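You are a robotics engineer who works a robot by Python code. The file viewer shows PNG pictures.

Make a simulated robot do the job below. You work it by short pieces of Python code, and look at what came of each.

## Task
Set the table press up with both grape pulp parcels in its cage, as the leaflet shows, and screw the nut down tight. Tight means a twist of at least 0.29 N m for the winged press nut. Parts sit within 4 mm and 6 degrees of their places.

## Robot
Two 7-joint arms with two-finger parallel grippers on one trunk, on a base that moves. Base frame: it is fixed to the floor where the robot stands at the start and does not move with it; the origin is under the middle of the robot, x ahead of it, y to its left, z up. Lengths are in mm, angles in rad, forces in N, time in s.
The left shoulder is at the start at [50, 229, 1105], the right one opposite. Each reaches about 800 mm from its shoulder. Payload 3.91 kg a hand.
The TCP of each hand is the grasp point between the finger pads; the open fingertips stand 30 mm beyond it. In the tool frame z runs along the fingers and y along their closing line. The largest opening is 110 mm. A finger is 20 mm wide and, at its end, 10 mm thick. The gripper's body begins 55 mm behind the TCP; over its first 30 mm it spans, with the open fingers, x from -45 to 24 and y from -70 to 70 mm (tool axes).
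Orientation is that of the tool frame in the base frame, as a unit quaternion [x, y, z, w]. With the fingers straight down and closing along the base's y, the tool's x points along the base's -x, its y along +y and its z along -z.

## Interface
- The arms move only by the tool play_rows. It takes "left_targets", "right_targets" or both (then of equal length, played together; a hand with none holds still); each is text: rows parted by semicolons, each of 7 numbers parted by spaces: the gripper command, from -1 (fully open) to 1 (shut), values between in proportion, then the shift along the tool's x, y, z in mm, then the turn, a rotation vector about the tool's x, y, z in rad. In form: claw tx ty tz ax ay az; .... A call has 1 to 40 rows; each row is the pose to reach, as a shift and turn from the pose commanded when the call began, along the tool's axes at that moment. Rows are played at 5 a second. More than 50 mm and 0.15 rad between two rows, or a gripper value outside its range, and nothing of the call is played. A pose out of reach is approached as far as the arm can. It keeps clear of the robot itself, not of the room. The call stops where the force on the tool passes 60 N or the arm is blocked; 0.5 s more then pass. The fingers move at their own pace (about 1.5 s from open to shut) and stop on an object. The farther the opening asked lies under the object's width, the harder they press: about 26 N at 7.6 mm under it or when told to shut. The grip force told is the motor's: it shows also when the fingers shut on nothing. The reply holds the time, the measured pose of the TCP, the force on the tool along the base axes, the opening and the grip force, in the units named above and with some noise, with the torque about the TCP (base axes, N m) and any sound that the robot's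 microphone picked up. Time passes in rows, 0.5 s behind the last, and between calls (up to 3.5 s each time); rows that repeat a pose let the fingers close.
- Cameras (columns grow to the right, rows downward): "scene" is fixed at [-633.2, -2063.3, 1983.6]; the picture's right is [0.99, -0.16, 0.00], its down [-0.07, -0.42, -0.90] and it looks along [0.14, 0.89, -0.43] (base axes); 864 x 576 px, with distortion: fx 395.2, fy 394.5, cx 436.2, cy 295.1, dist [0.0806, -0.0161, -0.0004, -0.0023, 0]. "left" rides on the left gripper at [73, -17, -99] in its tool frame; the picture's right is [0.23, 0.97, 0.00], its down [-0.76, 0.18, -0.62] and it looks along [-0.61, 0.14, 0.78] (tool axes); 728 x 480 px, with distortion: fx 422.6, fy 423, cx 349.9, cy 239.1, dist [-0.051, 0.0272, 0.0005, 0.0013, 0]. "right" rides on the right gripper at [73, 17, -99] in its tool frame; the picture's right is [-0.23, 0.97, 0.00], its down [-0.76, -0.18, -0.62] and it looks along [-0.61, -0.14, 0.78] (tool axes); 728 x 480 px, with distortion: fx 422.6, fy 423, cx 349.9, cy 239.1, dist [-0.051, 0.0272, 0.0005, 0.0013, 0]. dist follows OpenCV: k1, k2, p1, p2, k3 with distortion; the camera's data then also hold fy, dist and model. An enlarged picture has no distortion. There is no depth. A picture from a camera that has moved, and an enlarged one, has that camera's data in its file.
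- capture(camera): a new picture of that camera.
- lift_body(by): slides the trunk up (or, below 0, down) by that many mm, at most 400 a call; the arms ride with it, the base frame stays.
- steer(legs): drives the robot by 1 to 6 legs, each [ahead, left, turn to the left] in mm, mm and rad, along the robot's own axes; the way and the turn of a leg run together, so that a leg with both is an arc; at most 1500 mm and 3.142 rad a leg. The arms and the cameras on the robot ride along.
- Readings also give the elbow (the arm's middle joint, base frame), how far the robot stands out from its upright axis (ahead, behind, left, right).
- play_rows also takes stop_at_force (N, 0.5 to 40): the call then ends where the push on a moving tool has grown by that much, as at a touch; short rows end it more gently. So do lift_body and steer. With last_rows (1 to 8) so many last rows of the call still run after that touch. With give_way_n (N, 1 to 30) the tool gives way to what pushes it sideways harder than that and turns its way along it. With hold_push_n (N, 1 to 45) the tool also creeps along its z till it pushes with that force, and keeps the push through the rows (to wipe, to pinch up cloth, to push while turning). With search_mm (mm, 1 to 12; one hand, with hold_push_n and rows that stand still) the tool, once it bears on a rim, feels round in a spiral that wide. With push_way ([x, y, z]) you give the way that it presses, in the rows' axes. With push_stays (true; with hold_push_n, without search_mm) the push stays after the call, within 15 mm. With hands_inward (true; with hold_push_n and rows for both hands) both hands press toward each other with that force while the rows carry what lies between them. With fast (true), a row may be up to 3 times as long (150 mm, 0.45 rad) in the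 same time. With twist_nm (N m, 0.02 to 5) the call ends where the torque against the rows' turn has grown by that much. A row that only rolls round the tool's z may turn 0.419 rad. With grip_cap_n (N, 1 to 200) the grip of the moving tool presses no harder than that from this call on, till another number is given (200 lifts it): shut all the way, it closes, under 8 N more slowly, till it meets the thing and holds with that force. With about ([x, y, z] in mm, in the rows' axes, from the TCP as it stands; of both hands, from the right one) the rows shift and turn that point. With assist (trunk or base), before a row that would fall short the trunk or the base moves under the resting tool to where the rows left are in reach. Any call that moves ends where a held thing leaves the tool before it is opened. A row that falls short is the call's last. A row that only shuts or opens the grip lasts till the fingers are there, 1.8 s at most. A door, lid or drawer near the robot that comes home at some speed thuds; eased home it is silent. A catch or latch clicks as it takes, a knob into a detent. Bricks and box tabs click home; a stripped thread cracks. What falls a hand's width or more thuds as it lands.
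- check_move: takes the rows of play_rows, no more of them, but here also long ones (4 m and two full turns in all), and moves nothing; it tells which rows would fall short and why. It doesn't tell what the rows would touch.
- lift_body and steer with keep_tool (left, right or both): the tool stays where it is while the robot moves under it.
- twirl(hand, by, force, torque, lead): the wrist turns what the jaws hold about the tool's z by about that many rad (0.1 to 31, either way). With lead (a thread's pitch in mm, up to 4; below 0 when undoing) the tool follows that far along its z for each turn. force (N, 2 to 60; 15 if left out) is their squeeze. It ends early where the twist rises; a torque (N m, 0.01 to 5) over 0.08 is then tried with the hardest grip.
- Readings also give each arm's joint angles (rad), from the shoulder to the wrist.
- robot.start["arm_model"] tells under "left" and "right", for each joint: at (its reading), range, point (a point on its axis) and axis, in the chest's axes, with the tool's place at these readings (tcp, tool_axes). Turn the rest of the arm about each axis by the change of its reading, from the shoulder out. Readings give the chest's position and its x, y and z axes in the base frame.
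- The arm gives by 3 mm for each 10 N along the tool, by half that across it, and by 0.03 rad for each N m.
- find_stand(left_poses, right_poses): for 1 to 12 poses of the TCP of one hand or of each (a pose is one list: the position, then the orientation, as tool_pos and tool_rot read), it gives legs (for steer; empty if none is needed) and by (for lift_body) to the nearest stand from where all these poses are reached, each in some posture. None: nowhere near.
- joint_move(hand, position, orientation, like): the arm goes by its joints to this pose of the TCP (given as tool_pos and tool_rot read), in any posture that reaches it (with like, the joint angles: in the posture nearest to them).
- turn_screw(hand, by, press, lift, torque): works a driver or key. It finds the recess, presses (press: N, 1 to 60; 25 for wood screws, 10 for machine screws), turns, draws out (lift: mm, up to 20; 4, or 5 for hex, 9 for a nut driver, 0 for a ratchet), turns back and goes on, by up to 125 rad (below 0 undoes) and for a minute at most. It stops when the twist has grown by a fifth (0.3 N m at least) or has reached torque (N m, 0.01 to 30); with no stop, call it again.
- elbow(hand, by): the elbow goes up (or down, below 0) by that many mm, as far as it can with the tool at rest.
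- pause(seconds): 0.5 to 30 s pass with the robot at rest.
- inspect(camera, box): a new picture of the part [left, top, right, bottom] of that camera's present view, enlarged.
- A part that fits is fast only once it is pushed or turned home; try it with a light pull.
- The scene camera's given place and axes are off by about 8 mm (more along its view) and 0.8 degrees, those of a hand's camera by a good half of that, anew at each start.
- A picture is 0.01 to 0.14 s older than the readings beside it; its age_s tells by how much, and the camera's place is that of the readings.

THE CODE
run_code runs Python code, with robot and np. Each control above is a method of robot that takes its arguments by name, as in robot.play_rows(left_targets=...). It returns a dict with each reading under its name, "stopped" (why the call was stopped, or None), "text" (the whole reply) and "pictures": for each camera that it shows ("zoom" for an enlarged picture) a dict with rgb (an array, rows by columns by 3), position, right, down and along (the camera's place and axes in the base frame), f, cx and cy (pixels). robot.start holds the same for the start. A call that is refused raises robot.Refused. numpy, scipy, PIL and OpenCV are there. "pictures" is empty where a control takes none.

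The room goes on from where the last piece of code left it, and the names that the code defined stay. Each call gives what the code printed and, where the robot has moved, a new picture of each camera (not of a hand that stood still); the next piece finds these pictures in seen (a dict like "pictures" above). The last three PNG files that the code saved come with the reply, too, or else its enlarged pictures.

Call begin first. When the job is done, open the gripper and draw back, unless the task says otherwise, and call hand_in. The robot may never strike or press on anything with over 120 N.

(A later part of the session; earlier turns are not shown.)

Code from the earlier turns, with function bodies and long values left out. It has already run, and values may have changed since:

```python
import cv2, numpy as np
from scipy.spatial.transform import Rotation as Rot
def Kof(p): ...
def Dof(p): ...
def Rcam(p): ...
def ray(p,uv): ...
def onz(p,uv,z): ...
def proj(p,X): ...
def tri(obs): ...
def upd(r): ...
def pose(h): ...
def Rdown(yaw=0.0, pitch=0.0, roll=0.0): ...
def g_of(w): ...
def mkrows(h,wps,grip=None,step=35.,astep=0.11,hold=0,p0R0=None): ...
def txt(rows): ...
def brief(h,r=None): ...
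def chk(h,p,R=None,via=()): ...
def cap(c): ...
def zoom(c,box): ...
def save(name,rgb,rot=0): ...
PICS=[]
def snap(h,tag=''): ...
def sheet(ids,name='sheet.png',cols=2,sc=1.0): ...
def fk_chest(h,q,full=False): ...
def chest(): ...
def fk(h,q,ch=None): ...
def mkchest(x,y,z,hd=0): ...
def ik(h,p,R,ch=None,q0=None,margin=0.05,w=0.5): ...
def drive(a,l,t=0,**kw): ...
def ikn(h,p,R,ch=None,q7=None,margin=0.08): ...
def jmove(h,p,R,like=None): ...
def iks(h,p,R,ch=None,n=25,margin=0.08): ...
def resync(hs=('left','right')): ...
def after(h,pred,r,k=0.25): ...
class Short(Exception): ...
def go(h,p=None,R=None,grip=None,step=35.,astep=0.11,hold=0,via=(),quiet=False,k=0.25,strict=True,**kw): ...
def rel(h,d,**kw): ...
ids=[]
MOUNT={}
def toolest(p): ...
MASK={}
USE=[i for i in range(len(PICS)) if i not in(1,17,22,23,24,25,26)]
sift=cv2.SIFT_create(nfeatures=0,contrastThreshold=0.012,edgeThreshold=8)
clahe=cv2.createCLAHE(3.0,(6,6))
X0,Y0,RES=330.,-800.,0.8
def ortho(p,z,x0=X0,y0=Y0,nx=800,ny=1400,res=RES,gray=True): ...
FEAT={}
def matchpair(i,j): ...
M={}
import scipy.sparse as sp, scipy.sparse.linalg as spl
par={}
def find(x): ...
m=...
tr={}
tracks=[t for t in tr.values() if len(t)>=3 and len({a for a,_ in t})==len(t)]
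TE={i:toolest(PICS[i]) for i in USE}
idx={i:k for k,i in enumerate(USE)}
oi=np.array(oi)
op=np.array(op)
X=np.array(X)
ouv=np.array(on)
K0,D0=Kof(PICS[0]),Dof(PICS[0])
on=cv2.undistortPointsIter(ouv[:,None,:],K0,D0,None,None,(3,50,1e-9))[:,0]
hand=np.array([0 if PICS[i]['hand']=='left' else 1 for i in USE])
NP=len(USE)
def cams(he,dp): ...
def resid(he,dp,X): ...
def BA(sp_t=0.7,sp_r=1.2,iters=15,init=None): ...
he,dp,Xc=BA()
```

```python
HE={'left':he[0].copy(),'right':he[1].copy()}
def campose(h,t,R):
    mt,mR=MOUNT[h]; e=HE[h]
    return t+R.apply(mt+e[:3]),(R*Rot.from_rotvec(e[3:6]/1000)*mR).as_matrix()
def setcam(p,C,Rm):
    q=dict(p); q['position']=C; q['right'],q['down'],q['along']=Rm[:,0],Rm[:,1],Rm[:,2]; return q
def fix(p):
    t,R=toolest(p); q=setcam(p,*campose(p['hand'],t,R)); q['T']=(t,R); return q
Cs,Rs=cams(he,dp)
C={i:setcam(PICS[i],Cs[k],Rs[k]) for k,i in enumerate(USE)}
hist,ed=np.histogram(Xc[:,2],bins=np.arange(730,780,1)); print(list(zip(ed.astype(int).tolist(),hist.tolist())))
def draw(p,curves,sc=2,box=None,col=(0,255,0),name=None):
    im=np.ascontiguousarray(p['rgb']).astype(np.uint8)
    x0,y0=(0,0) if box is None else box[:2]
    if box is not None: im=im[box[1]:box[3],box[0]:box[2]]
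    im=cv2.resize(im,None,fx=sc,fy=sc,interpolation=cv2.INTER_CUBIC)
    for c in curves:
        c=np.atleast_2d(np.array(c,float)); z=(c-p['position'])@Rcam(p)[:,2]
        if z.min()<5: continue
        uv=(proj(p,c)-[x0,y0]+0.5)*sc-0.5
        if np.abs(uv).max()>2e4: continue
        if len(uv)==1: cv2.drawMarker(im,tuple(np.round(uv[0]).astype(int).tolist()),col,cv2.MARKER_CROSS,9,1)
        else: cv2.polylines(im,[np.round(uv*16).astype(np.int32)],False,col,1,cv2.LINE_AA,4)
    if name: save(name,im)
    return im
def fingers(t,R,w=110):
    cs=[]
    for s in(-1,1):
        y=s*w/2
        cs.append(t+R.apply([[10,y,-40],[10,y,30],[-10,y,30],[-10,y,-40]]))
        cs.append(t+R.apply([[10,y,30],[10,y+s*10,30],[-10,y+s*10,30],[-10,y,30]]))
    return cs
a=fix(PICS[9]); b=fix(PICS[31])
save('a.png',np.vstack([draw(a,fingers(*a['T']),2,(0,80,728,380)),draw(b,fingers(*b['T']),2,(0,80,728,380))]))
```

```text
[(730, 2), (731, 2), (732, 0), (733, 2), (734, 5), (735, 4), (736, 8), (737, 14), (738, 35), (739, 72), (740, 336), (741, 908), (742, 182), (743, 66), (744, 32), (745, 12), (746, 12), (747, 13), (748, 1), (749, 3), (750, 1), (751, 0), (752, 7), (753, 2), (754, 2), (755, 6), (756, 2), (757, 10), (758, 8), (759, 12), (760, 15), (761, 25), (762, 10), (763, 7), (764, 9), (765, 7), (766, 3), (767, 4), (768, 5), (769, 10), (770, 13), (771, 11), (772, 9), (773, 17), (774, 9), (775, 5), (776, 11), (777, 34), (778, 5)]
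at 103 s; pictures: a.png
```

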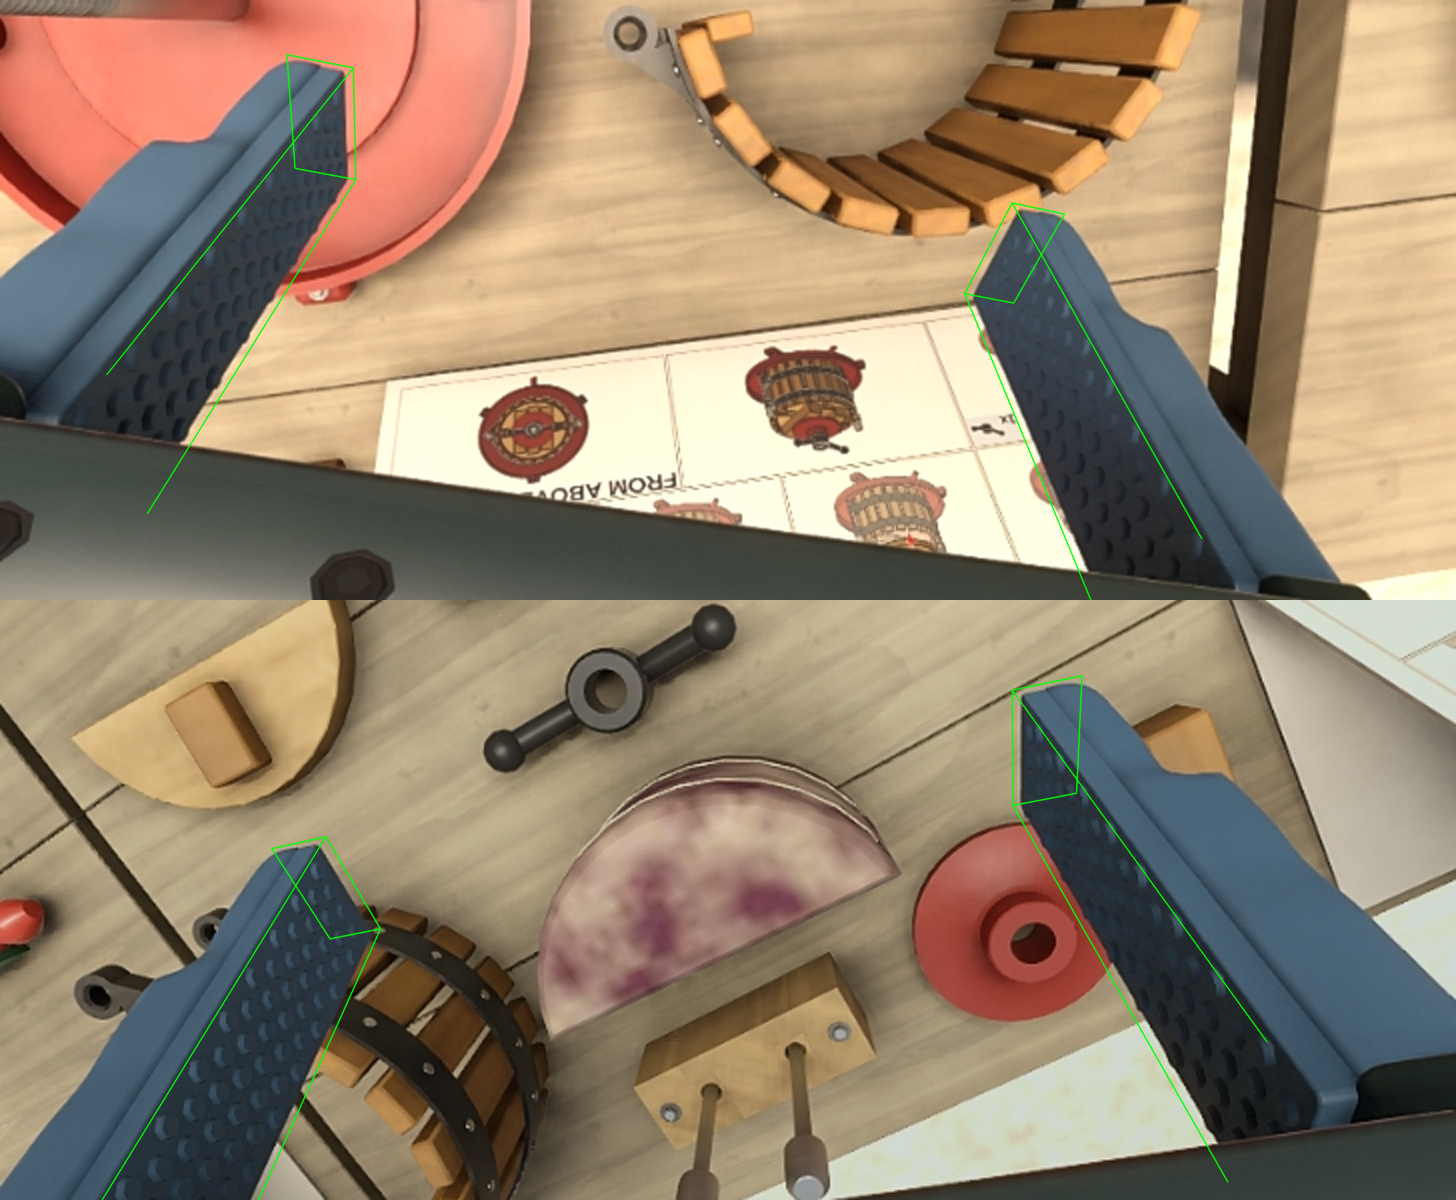

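```python
def T(d,name=''):
    X,e=tri([(C[i],uv) for i,uv in d.items()]); print(name,np.round(X,1),e); return X
bL=T({0:(197,89),2:(184,198),3:(290,158),8:(331,36),9:(237,62),10:(358,147),11:(389,110),12:(386,122),13:(398,150),14:(377,206),15:(312,183),20:(304,346),21:(180,289),27:(128,171)},'bossL')
bR=T({4:(512,121),7:(352,199),13:(585,197),14:(453,322),16:(612,27),18:(623,86),19:(458,191),20:(389,237),21:(329,212),27:(341,164),28:(356,146),29:(333,139),30:(375,78),34:(568,103)},'bossR')
sT=T({7:(514,356),8:(69,83),10:(250,86),11:(494,46),12:(592,171),27:(166,328),28:(211,190),29:(293,113)},'spindle top')
print((bL+bR)/2,np.linalg.norm(bL-bR),np.degrees(np.arctan2(-(bL-bR)[0],(bL-bR)[1])))
a1=T({0:(247,165),2:(243,262),3:(365,209),8:(393,125),9:(315,96),10:(370,247),11:(342,201),12:(312,162),13:(347,136),15:(353,180)},'A near upper')
a2=T({0:(260,142),2:(258,209),3:(359,180),8:(386,91),10:(364,211),11:(342,159),12:(316,126),13:(347,100)},'A near lower')
a3=T({3:(645,143),8:(651,175),9:(614,29),13:(52,101)},'A far upper')
a4=T({0:(487,177),2:(482,142),3:(589,124),8:(607,133)},'A far lower')
b1=T({4:(196,300),5:(194,263),6:(286,255),16:(256,232),18:(134,84),31:(49,277),32:(71,66),33:(285,256),35:(324,225)},'B near upper')
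b2=T({4:(213,253),5:(214,215),6:(294,203),16:(267,189),18:(177,62),32:(135,66),33:(294,195),35:(328,169)},'B near lower')
```

```text
bossL [584.5 -86.  785.7] [0.9, 0.6, 1.2, 0.8, 1.0, 0.9, 0.2, 0.7, 1.4, 0.8, 0.7, 1.2, 1.3, 0.1]
bossR [ 575.9 -317.8  785.2] [0.0, 0.2, 1.0, 1.2, 1.0, 0.4, 1.0, 0.5, 0.4, 1.3, 0.3, 0.8, 0.9, 0.5]
spindle top [ 579.9 -202.2 1003.3] [0.5, 0.1, 0.2, 0.8, 0.4, 0.3, 0.4, 0.3]
[ 580.2  -201.88  785.47] 232.00874976061786 -2.1447054719751675
A near upper [623.4 -22.4 861. ] [0.7, 0.8, 1.6, 0.6, 0.3, 2.2, 0.6, 2.0, 0.9, 0.5]
A near lower [623.8 -22.3 778.6] [0.6, 0.3, 0.8, 0.8, 1.9, 0.2, 0.3, 0.5]
A far upper [608.6 210.1 872.8] [0.2, 0.7, 1.2, 0.7]
A far lower [608.6 209.2 792.1] [0.8, 0.3, 0.6, 1.5]
B near upper [ 668.4 -701.2  876. ] [0.7, 1.6, 1.4, 0.6, 0.8, 0.8, 0.9, 0.7, 0.2]
B near lower [ 668.7 -702.2  793. ] [0.5, 0.9, 1.5, 0.7, 1.0, 0.1, 0.8, 0.8]
at 103 s; pictures: none, as the robot has not moved
```

```python
def snapc(h,tag=''):
    i=snap(h,tag); C[i]=fix(PICS[i]); return i
ZS=[]
def zoomc(i,box):
    # enlarged picture of the same (unmoved) camera as picture i, with corrected pose
    p=PICS[i]; z=zoom(p['hand'],box); dR=Rcam(C[i])@Rcam(p).T
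    q=setcam(z,C[i]['position'],dR@Rcam(z)); q['hand']=p['hand']; PICS.append(q); C[len(PICS)-1]=q; return len(PICS)-1
go('right',[560,-600,1100],Rdown(270,0))
go('left',[520,90,1040],Rdown(30,0))
go('left',[500,100,985],Rdown(0,12),hold=3); i1=snapc('left')
go('left',[690,110,1020],Rdown(-10,-28),hold=3); i2=snapc('left')
print(i1,i2); sheet([i1,i2])
```

```text
right pos [ 562.1 -601.1 1099.9] z [0.004, 0.001, -1.0] yaw -90.0 F [0.1, 0.3, 0.2] T [-0.01, 0.03, 0.01] w 110.0 gf 0.1 stop: None
    right joints allow a turn about the tool's z of: [3.84, -1.92]
left pos [ 519.7   88.9 1040.5] z [0.001, -0.004, -1.0] yaw 30.1 F [0.2, 0.3, 0.0] T [0.03, -0.02, 0.02] w 110.1 gf 0.1 stop: None
    left joints allow a turn about the tool's z of: [1.222, -4.712]
left pos [500.1  99.2 986. ] z [0.211, 0.0, -0.978] yaw -0.0 F [0.3, 0.5, -0.9] T [0.01, 0.0, 0.02] w 110.1 gf 0.1 stop: None
    left joints allow a turn about the tool's z of: [0.698, -5.236]
left pos [ 685.7  106.8 1019.3] z [-0.439, 0.077, -0.895] yaw -9.9 F [0.4, -0.7, 0.2] T [0.0, 0.02, 0.02] w 110.1 gf 0.0 stop: None
    left hand out of reach, approached as far as the arm can: row 7 (row 7: joint 7 at its end (1 is at the shoulder); short by 6.0 mm and 0.017 rad) | left joints allow a turn about the tool's z of: [0.0, -6.109]
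Traceback (most recent call last):
  File "code29", line 12, in <module>
    go('left',[690,110,1020],Rdown(-10,-28),hold=3); i2=snapc('left')
    ~~^^^^^^^^^^^^^^^^^^^^^^^^^^^^^^^^^^^^^^^^^^^^^
  File "code23", line 25, in go
    raise Short(r['stopped'])
Short: None
at 111 s; pictures: scene, right, left
```

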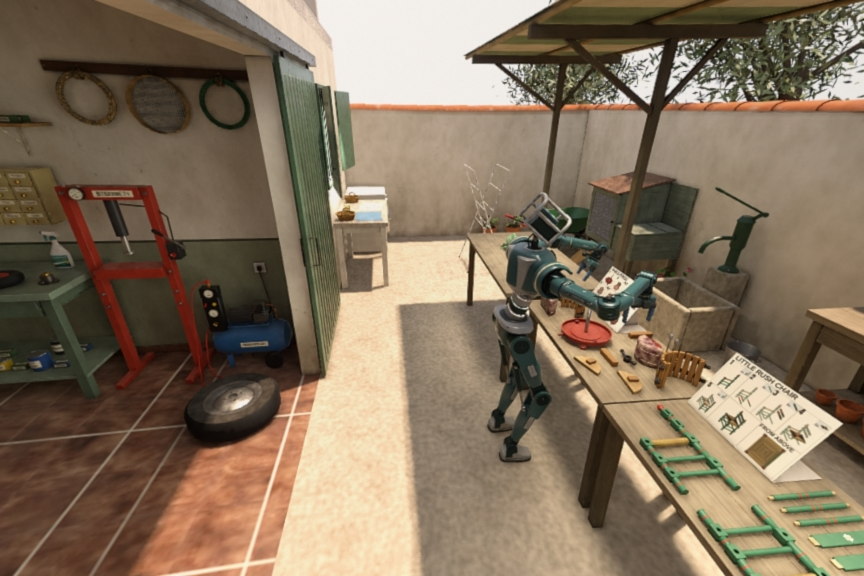

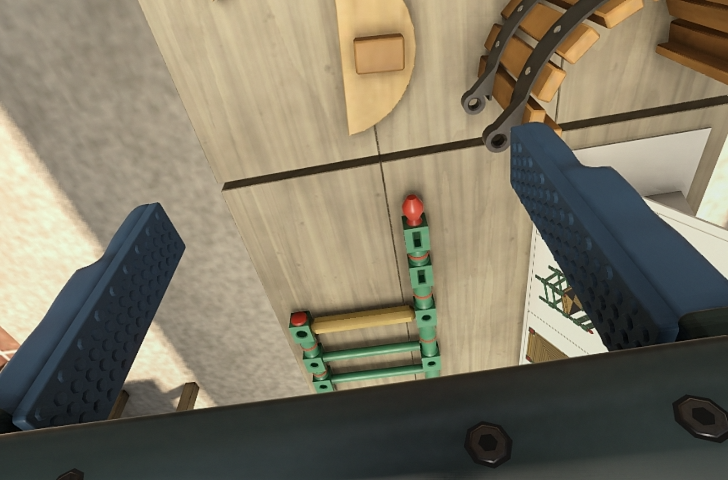

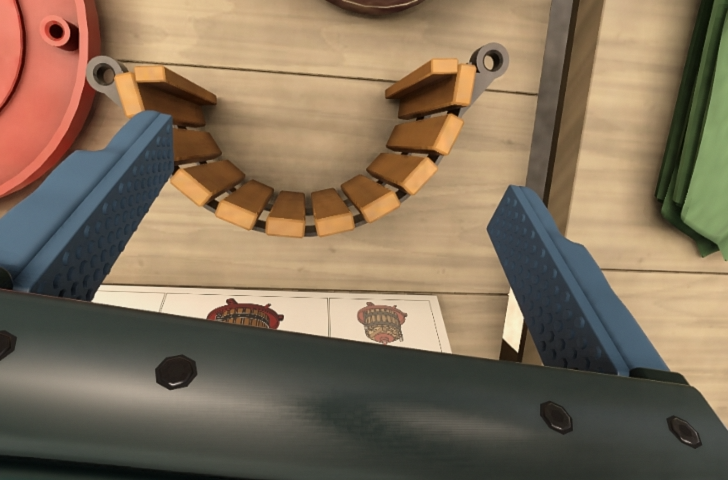

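```python
i2=snapc('left'); print(i1,i2)
def orthog(p,z,xc,yc,half=(130,130),res=0.25,grid=10,curves=(),name=None):
    nx=int(2*half[0]/res);ny=int(2*half[1]/res); x0=xc-half[0];y0=yc-half[1]
    o=ortho(p,z,x0,y0,nx,ny,res,gray=False)[0].copy(); ov=o.copy()
    # rows: x (downward), cols: y (rightward)
    for x in np.arange(np.ceil(x0/grid)*grid,x0+nx*res,grid):
        r=int(round((x-x0)/res)); cv2.line(ov,(0,r),(ny,r),(0,255,255) if x%50 else (0,0,255),1); cv2.putText(o,'%d'%x,(2,r+4),0,0.4,(0,0,255),1); cv2.putText(ov,'%d'%x,(2,r+4),0,0.4,(0,0,255),1)
    for y in np.arange(np.ceil(y0/grid)*grid,y0+ny*res,grid):
        c=int(round((y-y0)/res)); cv2.line(ov,(c,0),(c,nx),(0,255,255) if y%50 else (0,0,255),1)
        if y%20==0: cv2.putText(o,'%d'%y,(c-12,12),0,0.4,(0,0,255),1); cv2.putText(ov,'%d'%y,(c-12,12),0,0.4,(0,0,255),1)
    o=cv2.addWeighted(o,0.7,ov,0.3,0)
    for c in curves:
        c=np.array(c,float); uv=np.c_[(c[:,1]-y0)/res,(c[:,0]-x0)/res]; cv2.polylines(o,[np.round(uv*16).astype(np.int32)],False,(0,255,0),1,cv2.LINE_AA,4)
    if name: save(name,o)
    return o
draw(C[i1],[],2,(100,0,620,330),name='a.png')
draw(C[i2],[],2,(60,0,560,270),name='b.png')
```

```text
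36 37
at 111 s; pictures: a.png, b.png
```

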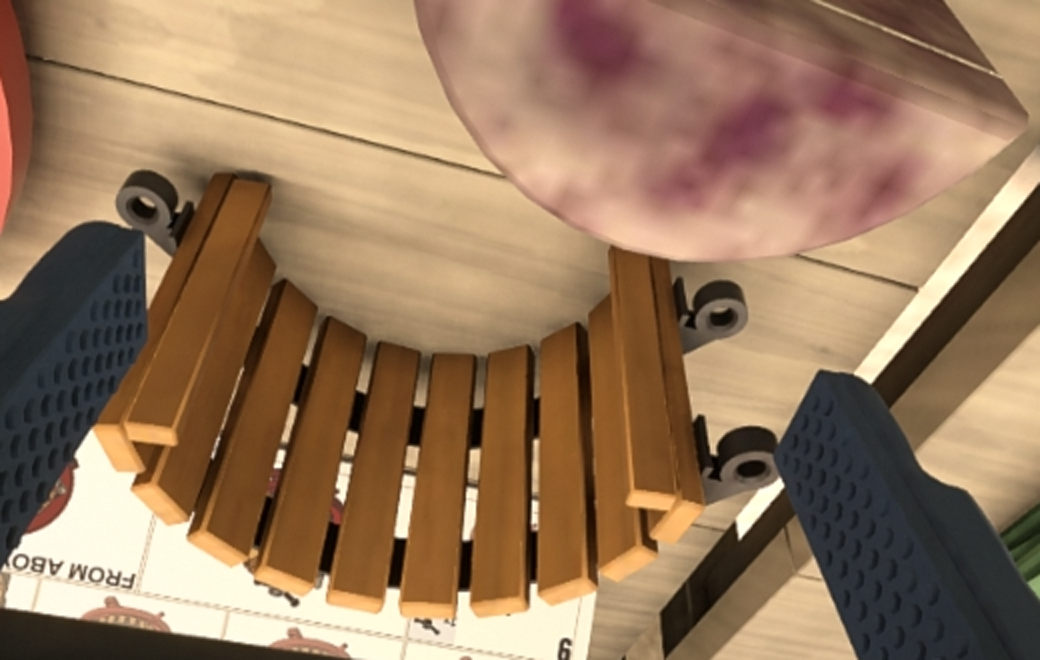

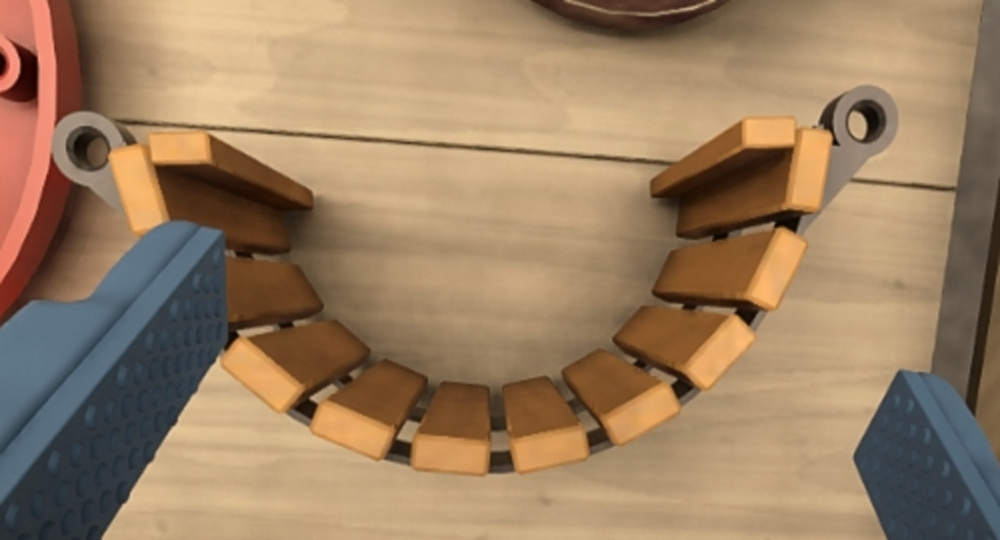

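```python
def U(x,y,sc,x0,y0): return ((x+0.5)/sc-0.5+x0,(y+0.5)/sc-0.5+y0)
A_=lambda x,y:U(x,y,2,100,0); B_=lambda x,y:U(x,y,2,60,0)
for a,b in [((152,436),(180,148)),((651,500),(769,132)),((354,603),(450,455)),((428,610),(549,449)),((499,605),(643,414)),((567,591),(723,352)),((283,579),(352,430))]:
    T({36:A_(*a),37:B_(*b)})
T({36:A_(749,467),37:B_(864,120)},'far upper'); T({36:A_(268,184),37:B_(313,191)},'rib bottom');T({36:A_(420,351),37:B_(489,385)},'slat bottom')
```

```text
[627.7  13.2 889.9] [0.1, 0.1]
 [617.  174.9 889.3] [0.2, 0.2]
 [710.9  84.7 890. ] [0.0, 0.0]
 [709.1 114.2 889.1] [0.3, 0.3]
 [698.5 141.7 888.3] [0.2, 0.2]
 [679.5 164.7 889.2] [0.4, 0.4]
 [704.   56.1 888.2] [0.2, 0.2]
far upper [609.2 209.2 873.8] [0.2, 0.2]
rib bottom [623.5  19.7 748.5] [0.8, 0.8]
slat bottom [706.9  96.1 741.5] [0.3, 0.3]
at 111 s; pictures: none, as the robot has not moved
```

```python
orthog(C[37],889.3,660,94,(75,135),0.2,name='a.png')
orthog(C[27],762,580,-202,(165,165),0.33,name='b.png')
orthog(C[28],762,580,-202,(165,165),0.33,name='c.png')
```

```text
at 111 s; pictures: a.png, b.png, c.png
```

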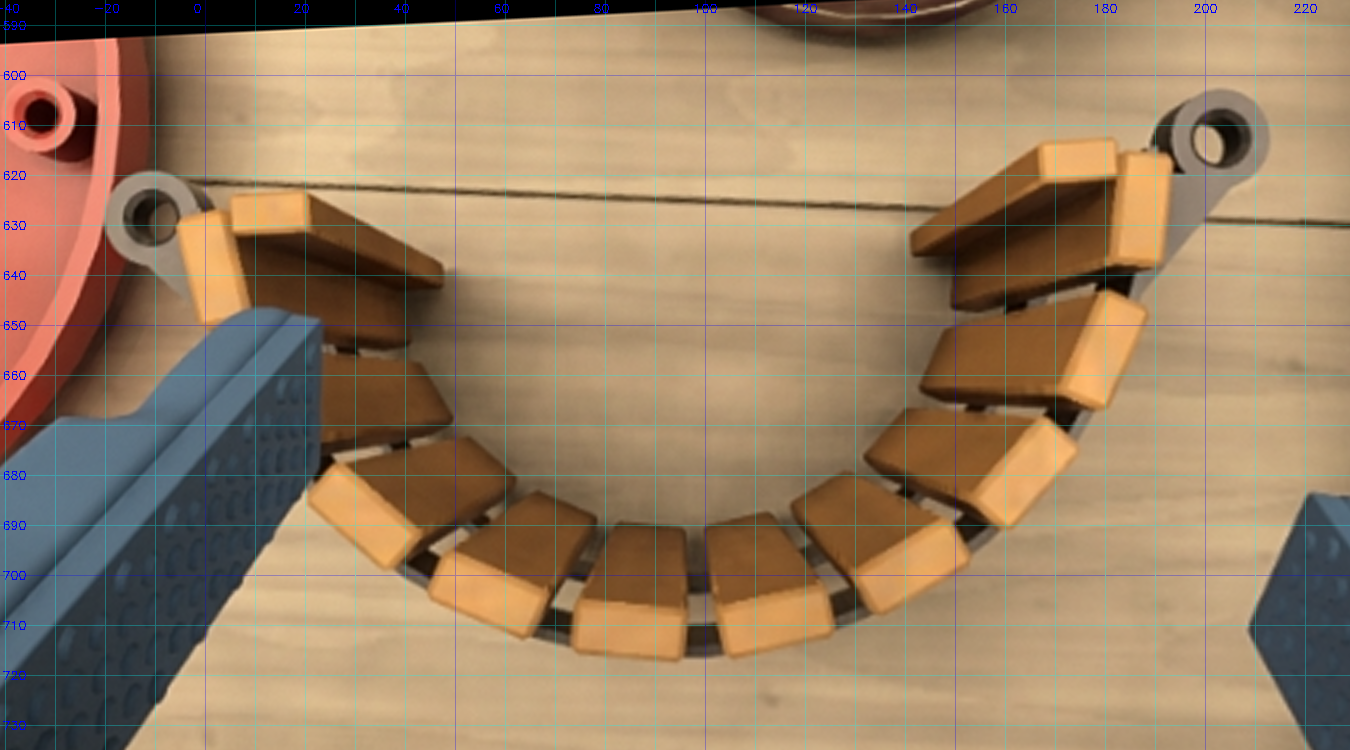

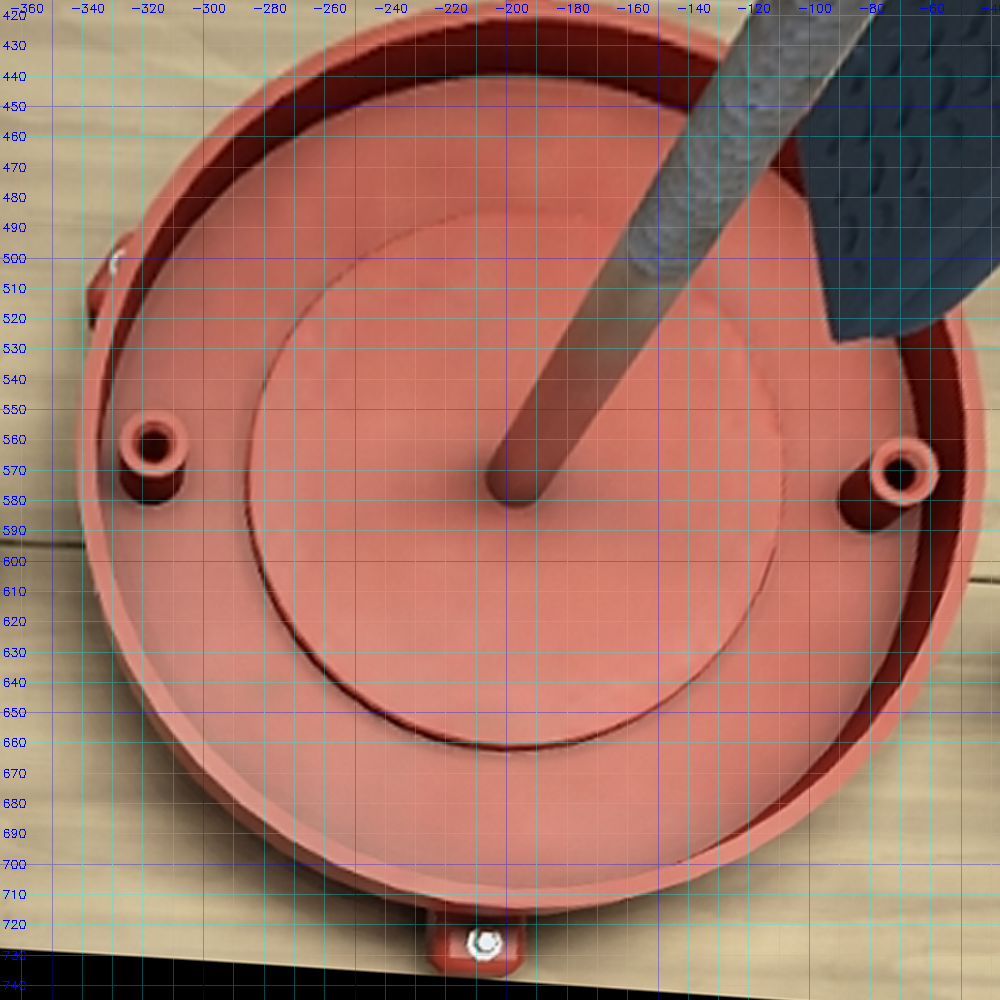

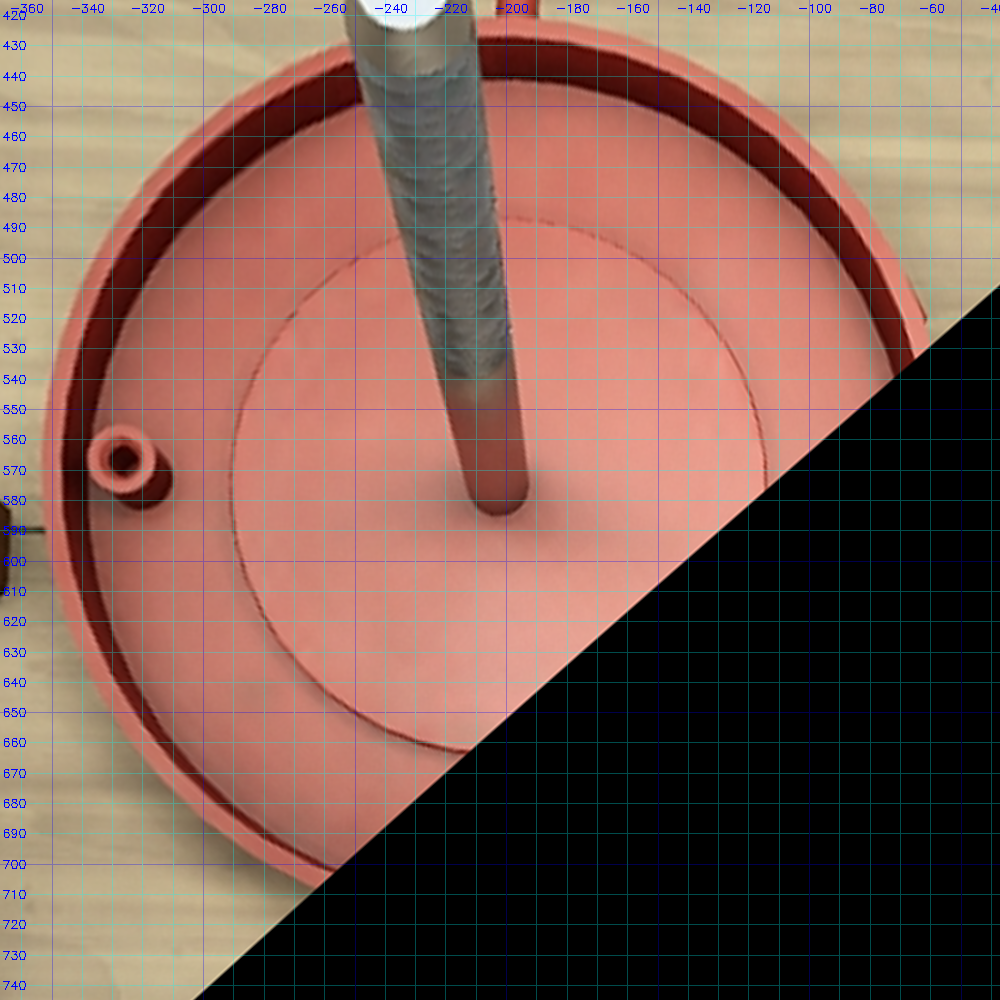

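```python
from scipy.ndimage import map_coordinates, gaussian_filter
AX=np.array([580.0,-202.0]); YAW=-2.14
def circ(c,r,z,n=90,a0=0,a1=360):
    a=np.radians(np.linspace(a0,a1,n)); return np.c_[c[0]+r*np.cos(a),c[1]+r*np.sin(a),np.full(n,z)]
def fastproj(p,X):
    c=(X-np.array(p['position']))@Rcam(p); zz=np.maximum(c[:,2],1); x=c[:,0]/zz;y=c[:,1]/zz; r2=x*x+y*y; D=Dof(p);K=Kof(p)
    f=1+D[0]*r2+D[1]*r2*r2
    u=K[0,0]*(x*f+2*D[2]*x*y+D[3]*(r2+2*x*x))+K[0,2]; v=K[1,1]*(y*f+D[2]*(r2+2*y*y)+2*D[3]*x*y)+K[1,2]
    u[(c[:,2]<10)|(r2>1.6)]=-100
    return u,v
def gradmag(p,s=0.7):
    im=np.array(p['rgb'],float); g=np.zeros(im.shape[:2])
    for k in range(3): g+=gaussian_filter(im[...,k],s,order=(0,1))**2+gaussian_filter(im[...,k],s,order=(1,0))**2
    g=np.sqrt(g)
    if 'dist' in p and p.get('hand'): g*=MASK[p['hand']]>0
    return g
def profile(ids,c,rs,zs,name,n=120):
    acc=np.zeros((len(zs),len(rs))); a=np.linspace(0,2*np.pi,n,endpoint=False)
    Z,Rr,A=np.meshgrid(zs,rs,a,indexing='ij'); X=np.c_[(c[0]+Rr*np.cos(A)).ravel(),(c[1]+Rr*np.sin(A)).ravel(),Z.ravel()]
    for i in ids:
        g=np.sqrt(gradmag(C[i])); u,v=fastproj(C[i],X); acc+=map_coordinates(g,[v,u],order=1).reshape(Z.shape).mean(2)
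    im=((acc-acc.min())/(acc.max()-acc.min())*255).astype(np.uint8)[::-1]; sc=int(1300/len(rs))
    im=cv2.applyColorMap(cv2.resize(im,None,fx=sc,fy=sc,interpolation=cv2.INTER_CUBIC),cv2.COLORMAP_INFERNO)[...,::-1].copy()
    for k,r in enumerate(rs):
        if abs(r%5)<1e-6: cv2.putText(im,'%d'%r,(k*sc+sc//2-8,12),0,0.4,(0,255,0),1); cv2.line(im,(k*sc+sc//2,14),(k*sc+sc//2,22),(0,255,0))
    for k,z in enumerate(zs[::-1]):
        if abs(z%5)<1e-6: cv2.putText(im,'%d-'%z,(0,k*sc+sc//2+4),0,0.4,(0,255,0),1)
    save(name,im)
    from scipy.ndimage import maximum_filter
    pk=np.argwhere((acc==maximum_filter(acc,5))); pk=sorted(pk,key=lambda k:-acc[k[0],k[1]])[:8]
    print([(rs[b].item(),zs[a].item(),round(acc[a,b].item(),1)) for a,b in pk])
profile([0,3,7,8,9,10,11,12,13,14,15,19,20,21,27,28,29,30,34],AX,np.arange(75,150,0.5),np.arange(750,800,0.5),'a.png')
```

```text
[(133.5, 791.0, 85.0), (140.0, 790.5, 72.4), (132.5, 771.5, 70.3), (85.0, 775.5, 68.6), (86.0, 772.0, 59.7), (136.5, 764.5, 59.5), (144.5, 781.5, 49.0), (147.0, 758.0, 45.2)]
at 111 s; pictures: a.png
```

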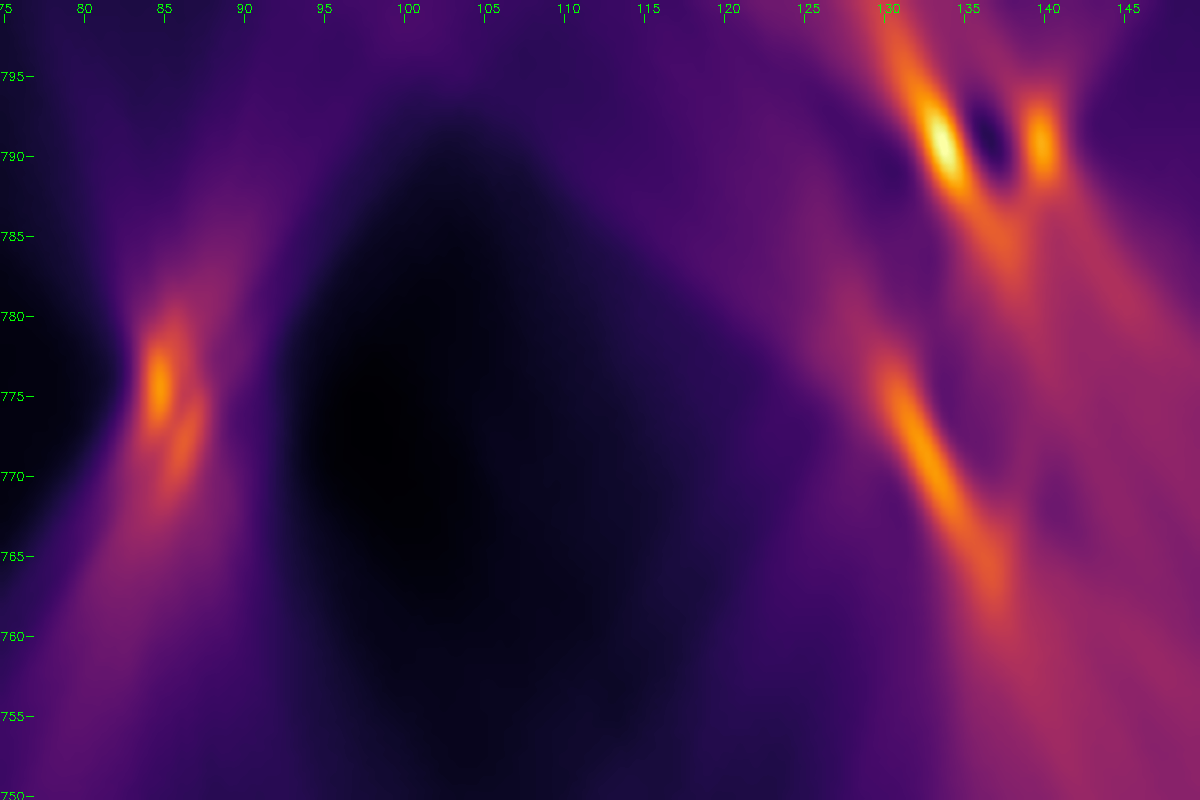

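```python
TZ=741.3
def Rz(d): return Rot.from_euler('z',d,degrees=True)
def cage_model(ri=88.7,ro=99.3,w=23.,H=148.,edges=True,dang=17.8):
    cs=[]
    for k in range(10):
        a=(k-4.5)*dang
        cs.append(Rz(a).apply([[ri,-w/2,H],[ro,-w/2,H],[ro,w/2,H],[ri,w/2,H],[ri,-w/2,H]]))
        if edges: cs.append(Rz(a).apply([[ri,-w/2,0],[ri,w/2,0]]))
    for s,zs in((-1,(37.3,119.7)),(1,(50.8,132.7))):
        for z in zs:
            cs.append(circ((0,116*s),10.8,z,25)); cs.append(circ((0,116*s),6.5,z,25))
        cs.append(np.array([[0.8,s*73,H],[8.8,s*73,H],[8.8,s*88,H],[0.8,s*88,H],[0.8,s*73,H]]))
    return cs
def place(cs,t,R): return [R.apply(c)+t for c in cs]
A_t,A_R=np.array([616.4,93.5,TZ]),Rz(3.6)
cs=place(cage_model(),A_t,A_R)
save('a.png',draw(C[37],cs,3,(70,20,530,260)))
save('b.png',np.vstack([draw(C[36],cs,2,(100,50,620,330)),draw(C[9],cs,2,(200,0,720,220))]))
```

```text
at 111 s; pictures: a.png, b.png
```

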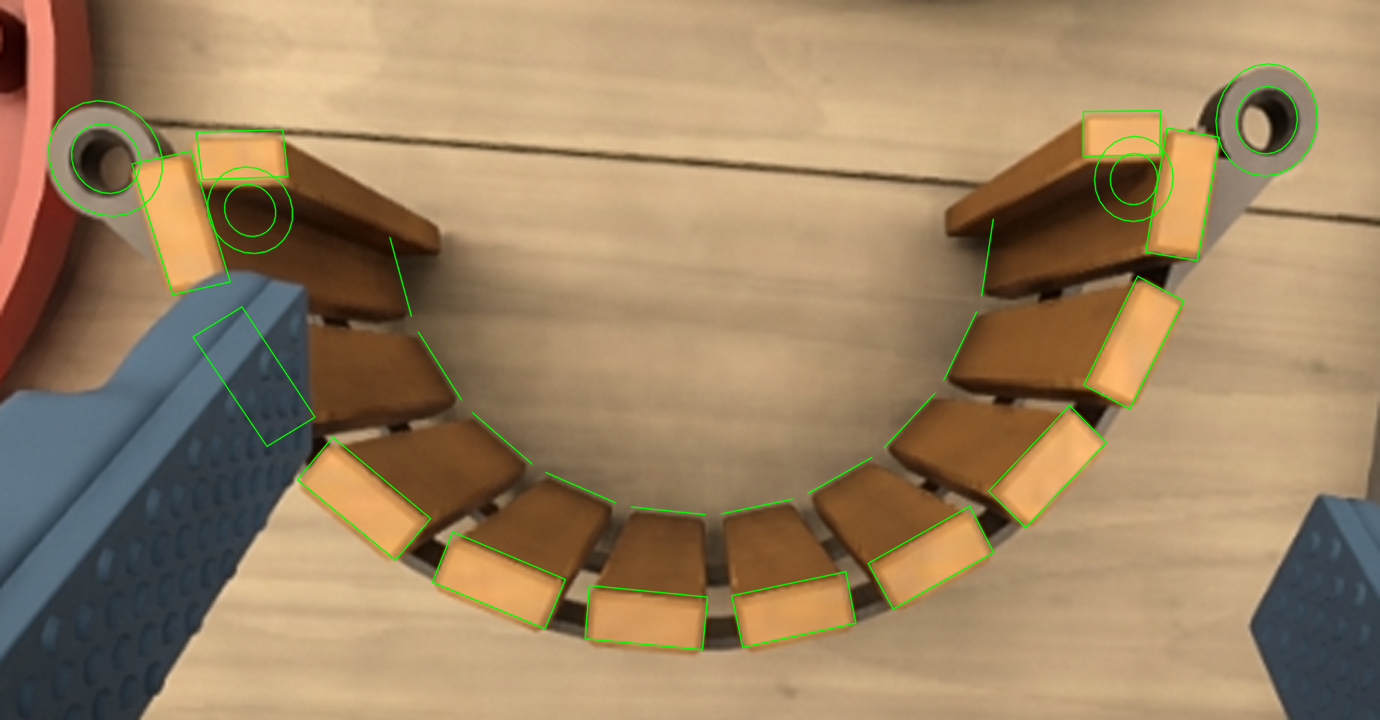

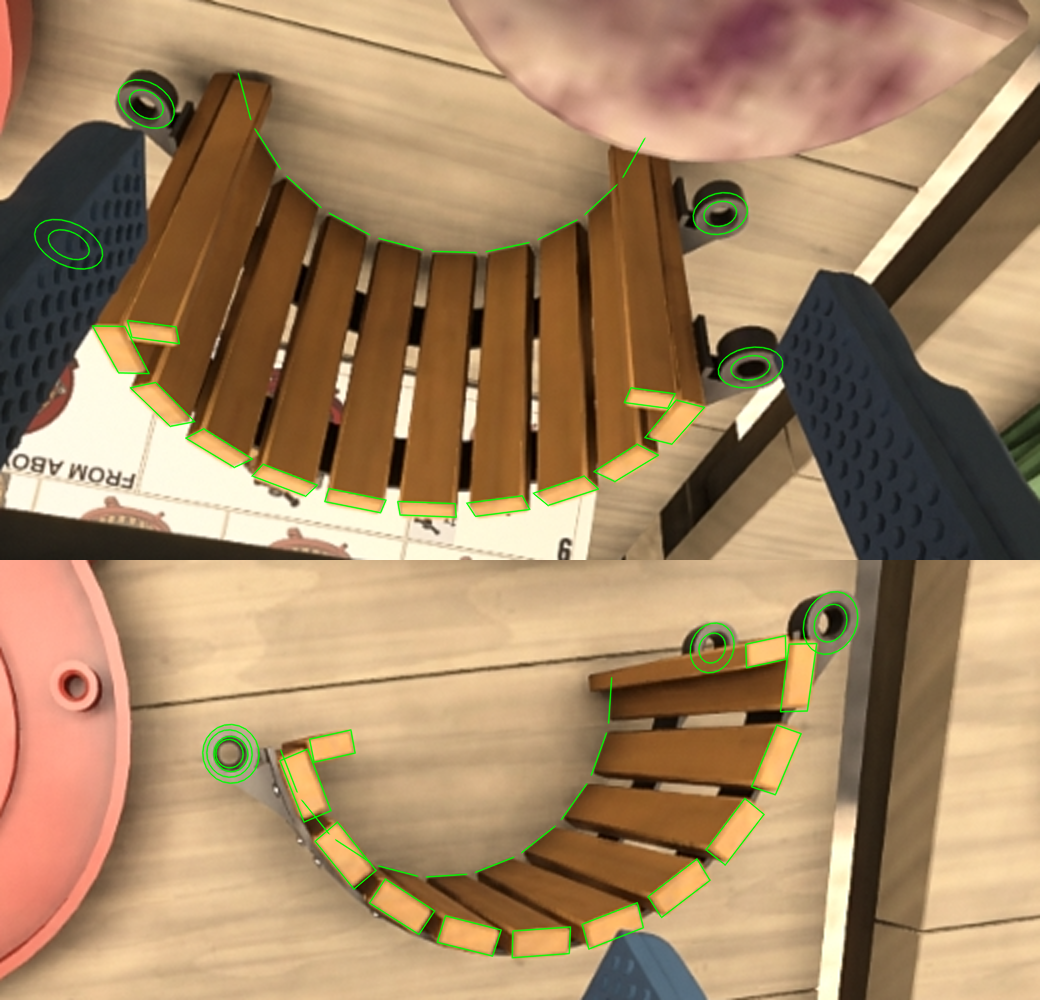

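```python
from scipy.optimize import minimize
def sample(cs,ds=2.0):
    P=[];Tn=[]
    for c in cs:
        for a,b in zip(c[:-1],c[1:]):
            L=np.linalg.norm(b-a); n=max(1,int(round(L/ds)))
            for k in range(n): P.append(a+(b-a)*(k+.5)/n); Tn.append((b-a)/L)
    return np.array(P),np.array(Tn)
def gradimgs(p,s):
    im=np.array(p['rgb'],float); gx=np.stack([gaussian_filter(im[...,k],s,order=(0,1)) for k in range(3)],-1); gy=np.stack([gaussian_filter(im[...,k],s,order=(1,0)) for k in range(3)],-1)
    m=p.get('mask',MASK[p['hand']] if ('dist' in p and p.get('hand')) else None)
    J=np.stack([(gx*gx).sum(-1),(gx*gy).sum(-1),(gy*gy).sum(-1)])*s*s
    return J if m is None else J*(m>0)
def escore(p,J,X,Tn):
    u,v=fastproj(p,X); u2,v2=fastproj(p,X+0.1*Tn); nx,ny=-(v2-v),u2-u; L=np.hypot(nx,ny)+1e-9; nx/=L;ny/=L
    a,b,c=[map_coordinates(J[k],[v,u],order=1) for k in range(3)]
    g=np.sqrt(np.maximum(a*nx*nx+2*b*nx*ny+c*ny*ny,0)); return (g/(g+15)).mean()
def fitpose(cs,t,R,ids,dof=(0,1,5),sigmas=(2.0,1.0),pivot=None,ds=2.0,verbose=True,st=1.5):
    P,Tn=sample(cs,ds); x=np.zeros(len(dof)); pv=np.zeros(3) if pivot is None else np.array(pivot,float)
    def mk(x):
        d=np.zeros(6); d[list(dof)]=x; dR=Rot.from_rotvec(d[3:]/100); c=t+R.apply(pv)
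        return c+d[:3]+dR.apply(t-c),dR*R
    for s in sigmas:
        Js=[gradimgs(C[i],s) for i in ids]
        def f(x):
            tt,RR=mk(x); X=RR.apply(P)+tt; TT=RR.apply(Tn); return -sum(escore(C[i],J,X,TT) for i,J in zip(ids,Js))/len(ids)
        o=minimize(f,x,method='Nelder-Mead',options=dict(initial_simplex=np.vstack([x,x+np.eye(len(x))*st*s/2]),xatol=0.02,fatol=1e-5,maxfev=1500)); x=o.x
    tt,RR=mk(x)
    if verbose: print('fit t',np.round(tt,1),'rpy',np.round(RR.as_euler('xyz',degrees=True),2),'score %.3f'%-o.fun)
    return tt,RR
def cage_top(ri=89.0,ro=99.4,w=22.6,H=148.,dang=17.8):
    cs=cage_model(ri,ro,w,H,False,dang); return [c for c in cs if c[0,2]>100]
CT=cage_top()
A_t,A_R=fitpose(CT,A_t,A_R,[0,2,3,8,9,36,37]); fitpose(CT,A_t,A_R,[0,2,3,8,9,36,37],dof=range(6),pivot=[50,0,148])
B_t,B_R=fitpose(CT,np.array([784.,-695,TZ]),Rz(93),[5,6,16,18,32,35],sigmas=(4,2,1))
cs=place(cage_model(),B_t,B_R)
save('b.png',np.vstack([draw(C[35],cs,2,(250,0,700,260)),draw(C[32],cs,2,(0,20,450,370))]))
```

```text
fit t [616.6  93.4 741.3] rpy [0.   0.   3.68] score 0.560
fit t [615.5  93.6 742. ] rpy [0.24 0.42 3.78] score 0.564
fit t [ 784.7 -706.1  741.3] rpy [ 0.    0.   88.03] score 0.551
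at 111 s; pictures: b.png
```

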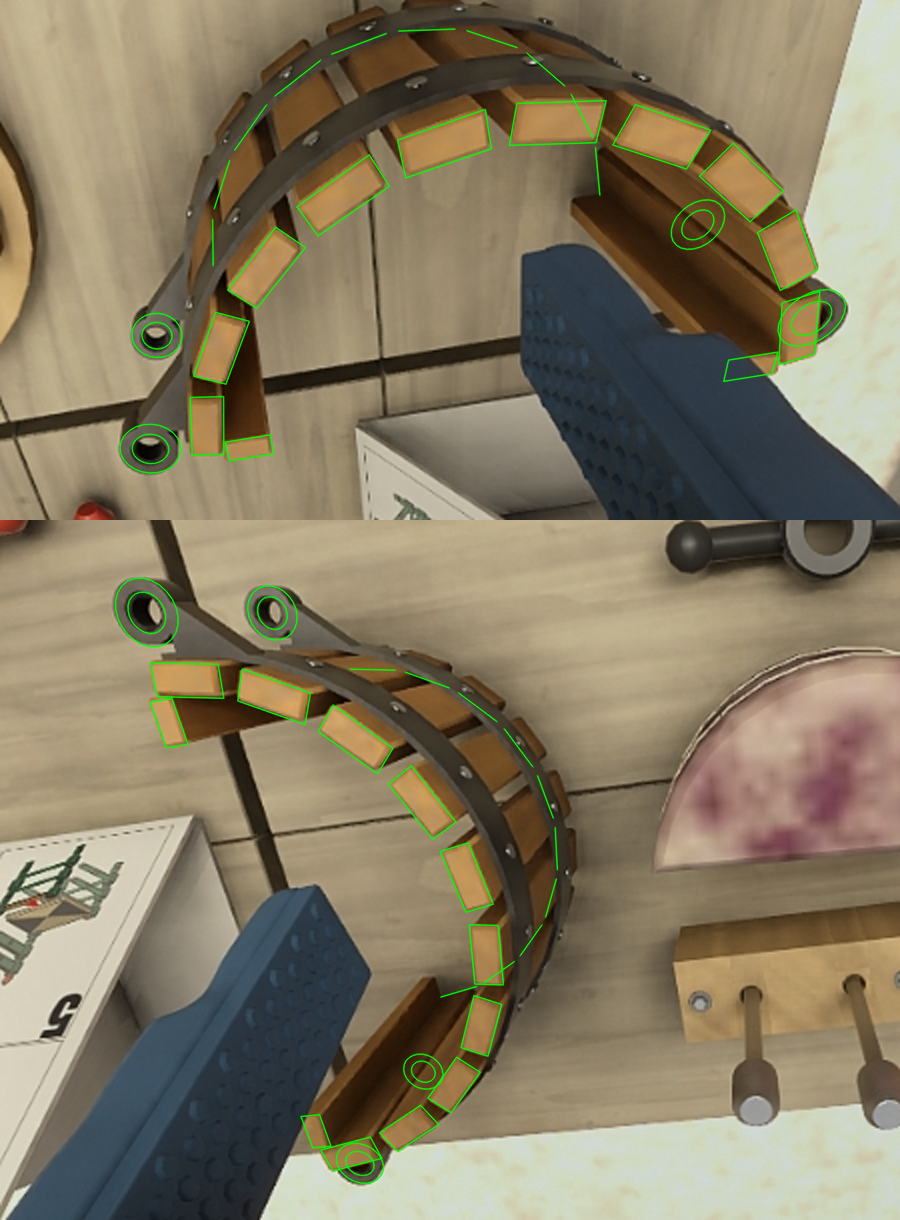

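```python
print('parcel B'); p1=T({31:(276,297),32:(328,194),18:(304,248),19:(131,53)}); p2=T({31:(449,217),18:(461,303),19:(226,229),20:(196,126)})
print(np.linalg.norm(p1-p2))
print('parcel A'); p1=T({0:(589,65),36:(613,60)}); p2=T({2:(268,58),14:(192,180),15:(175,52)}); print(np.linalg.norm(p1-p2))
print('pins'); T({5:(442,347),6:(540,356),16:(446,344),18:(306,356),19:(36,152),32:(378,315)}); T({5:(488,338),6:(590,349),16:(484,341),18:(352,371),19:(72,206),31:(404,373),32:(444,317)})
print('pin holes'); T({18:(314,286),19:(97,99),31:(355,326),32:(375,257)}); T({18:(353,297),19:(128,146),31:(398,305),32:(427,251)})
print('cap'); T({18:(445,319),19:(188,236),20:(116,88),29:(633,122),31:(517,251),14:(692,238),15:(489,329)})
print('nut'); T({18:(425,140),19:(322,88),20:(372,79),21:(396,54),27:(488,52),29:(432,228),30:(365,238),31:(302,126),32:(413,23)})
T({18:(370,118),19:(303,22),20:(407,21),21:(456,20),27:(551,52),29:(431,264),30:(332,273),31:(252,155),32:(345,33)})
T({18:(479,158),19:(339,142),20:(341,131),21:(341,87),27:(426,52),29:(435,189),30:(402,205),31:(356,93),32:(485,14)})
save('a.png',draw(C[34],[],3,(190,0,560,380)))
save('b.png',draw(C[30],[],3,(150,20,400,340)))
save('c.png',draw(C[20],[],3,(20,0,500,220)))
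```

```text
parcel B
 [ 793.5 -555.4  842.6] [1.1, 1.6, 1.8, 2.6]
 [ 804.2 -388.4  851.1] [0.7, 1.9, 2.0, 0.9]
167.5333694798513
parcel A
 [489.  235.9 845. ] [0.6, 0.6]
 [471.9  68.2 848.5] [0.7, 0.8, 0.2]
168.62301468613953
pins
 [ 875.6 -526.3  897.2] [0.8, 2.0, 0.7, 1.0, 0.4, 0.7]
 [ 883.7 -478.6  897.2] [1.3, 1.3, 2.5, 0.5, 0.7, 0.7, 1.1]
pin holes
 [ 876.6 -528.2  792.9] [0.9, 0.8, 0.1, 0.4]
 [ 879.5 -478.2  791.3] [0.6, 0.7, 0.6, 0.8]
cap
 [ 895.5 -349.   773.9] [0.1, 0.5, 0.4, 0.5, 0.6, 1.0, 0.9]
nut
 [ 678.8 -464.2  768. ] [1.8, 1.8, 0.2, 0.5, 0.3, 0.8, 2.4, 1.0, 1.1]
 [ 675.4 -523.6  769.4] [0.4, 0.1, 0.7, 0.4, 1.1, 1.0, 1.1, 0.8, 0.9]
 [ 682.2 -404.9  770.2] [0.6, 0.5, 0.4, 0.1, 0.6, 0.5, 0.9, 0.8, 0.7]
at 111 s; pictures: a.png, b.png, c.png
```

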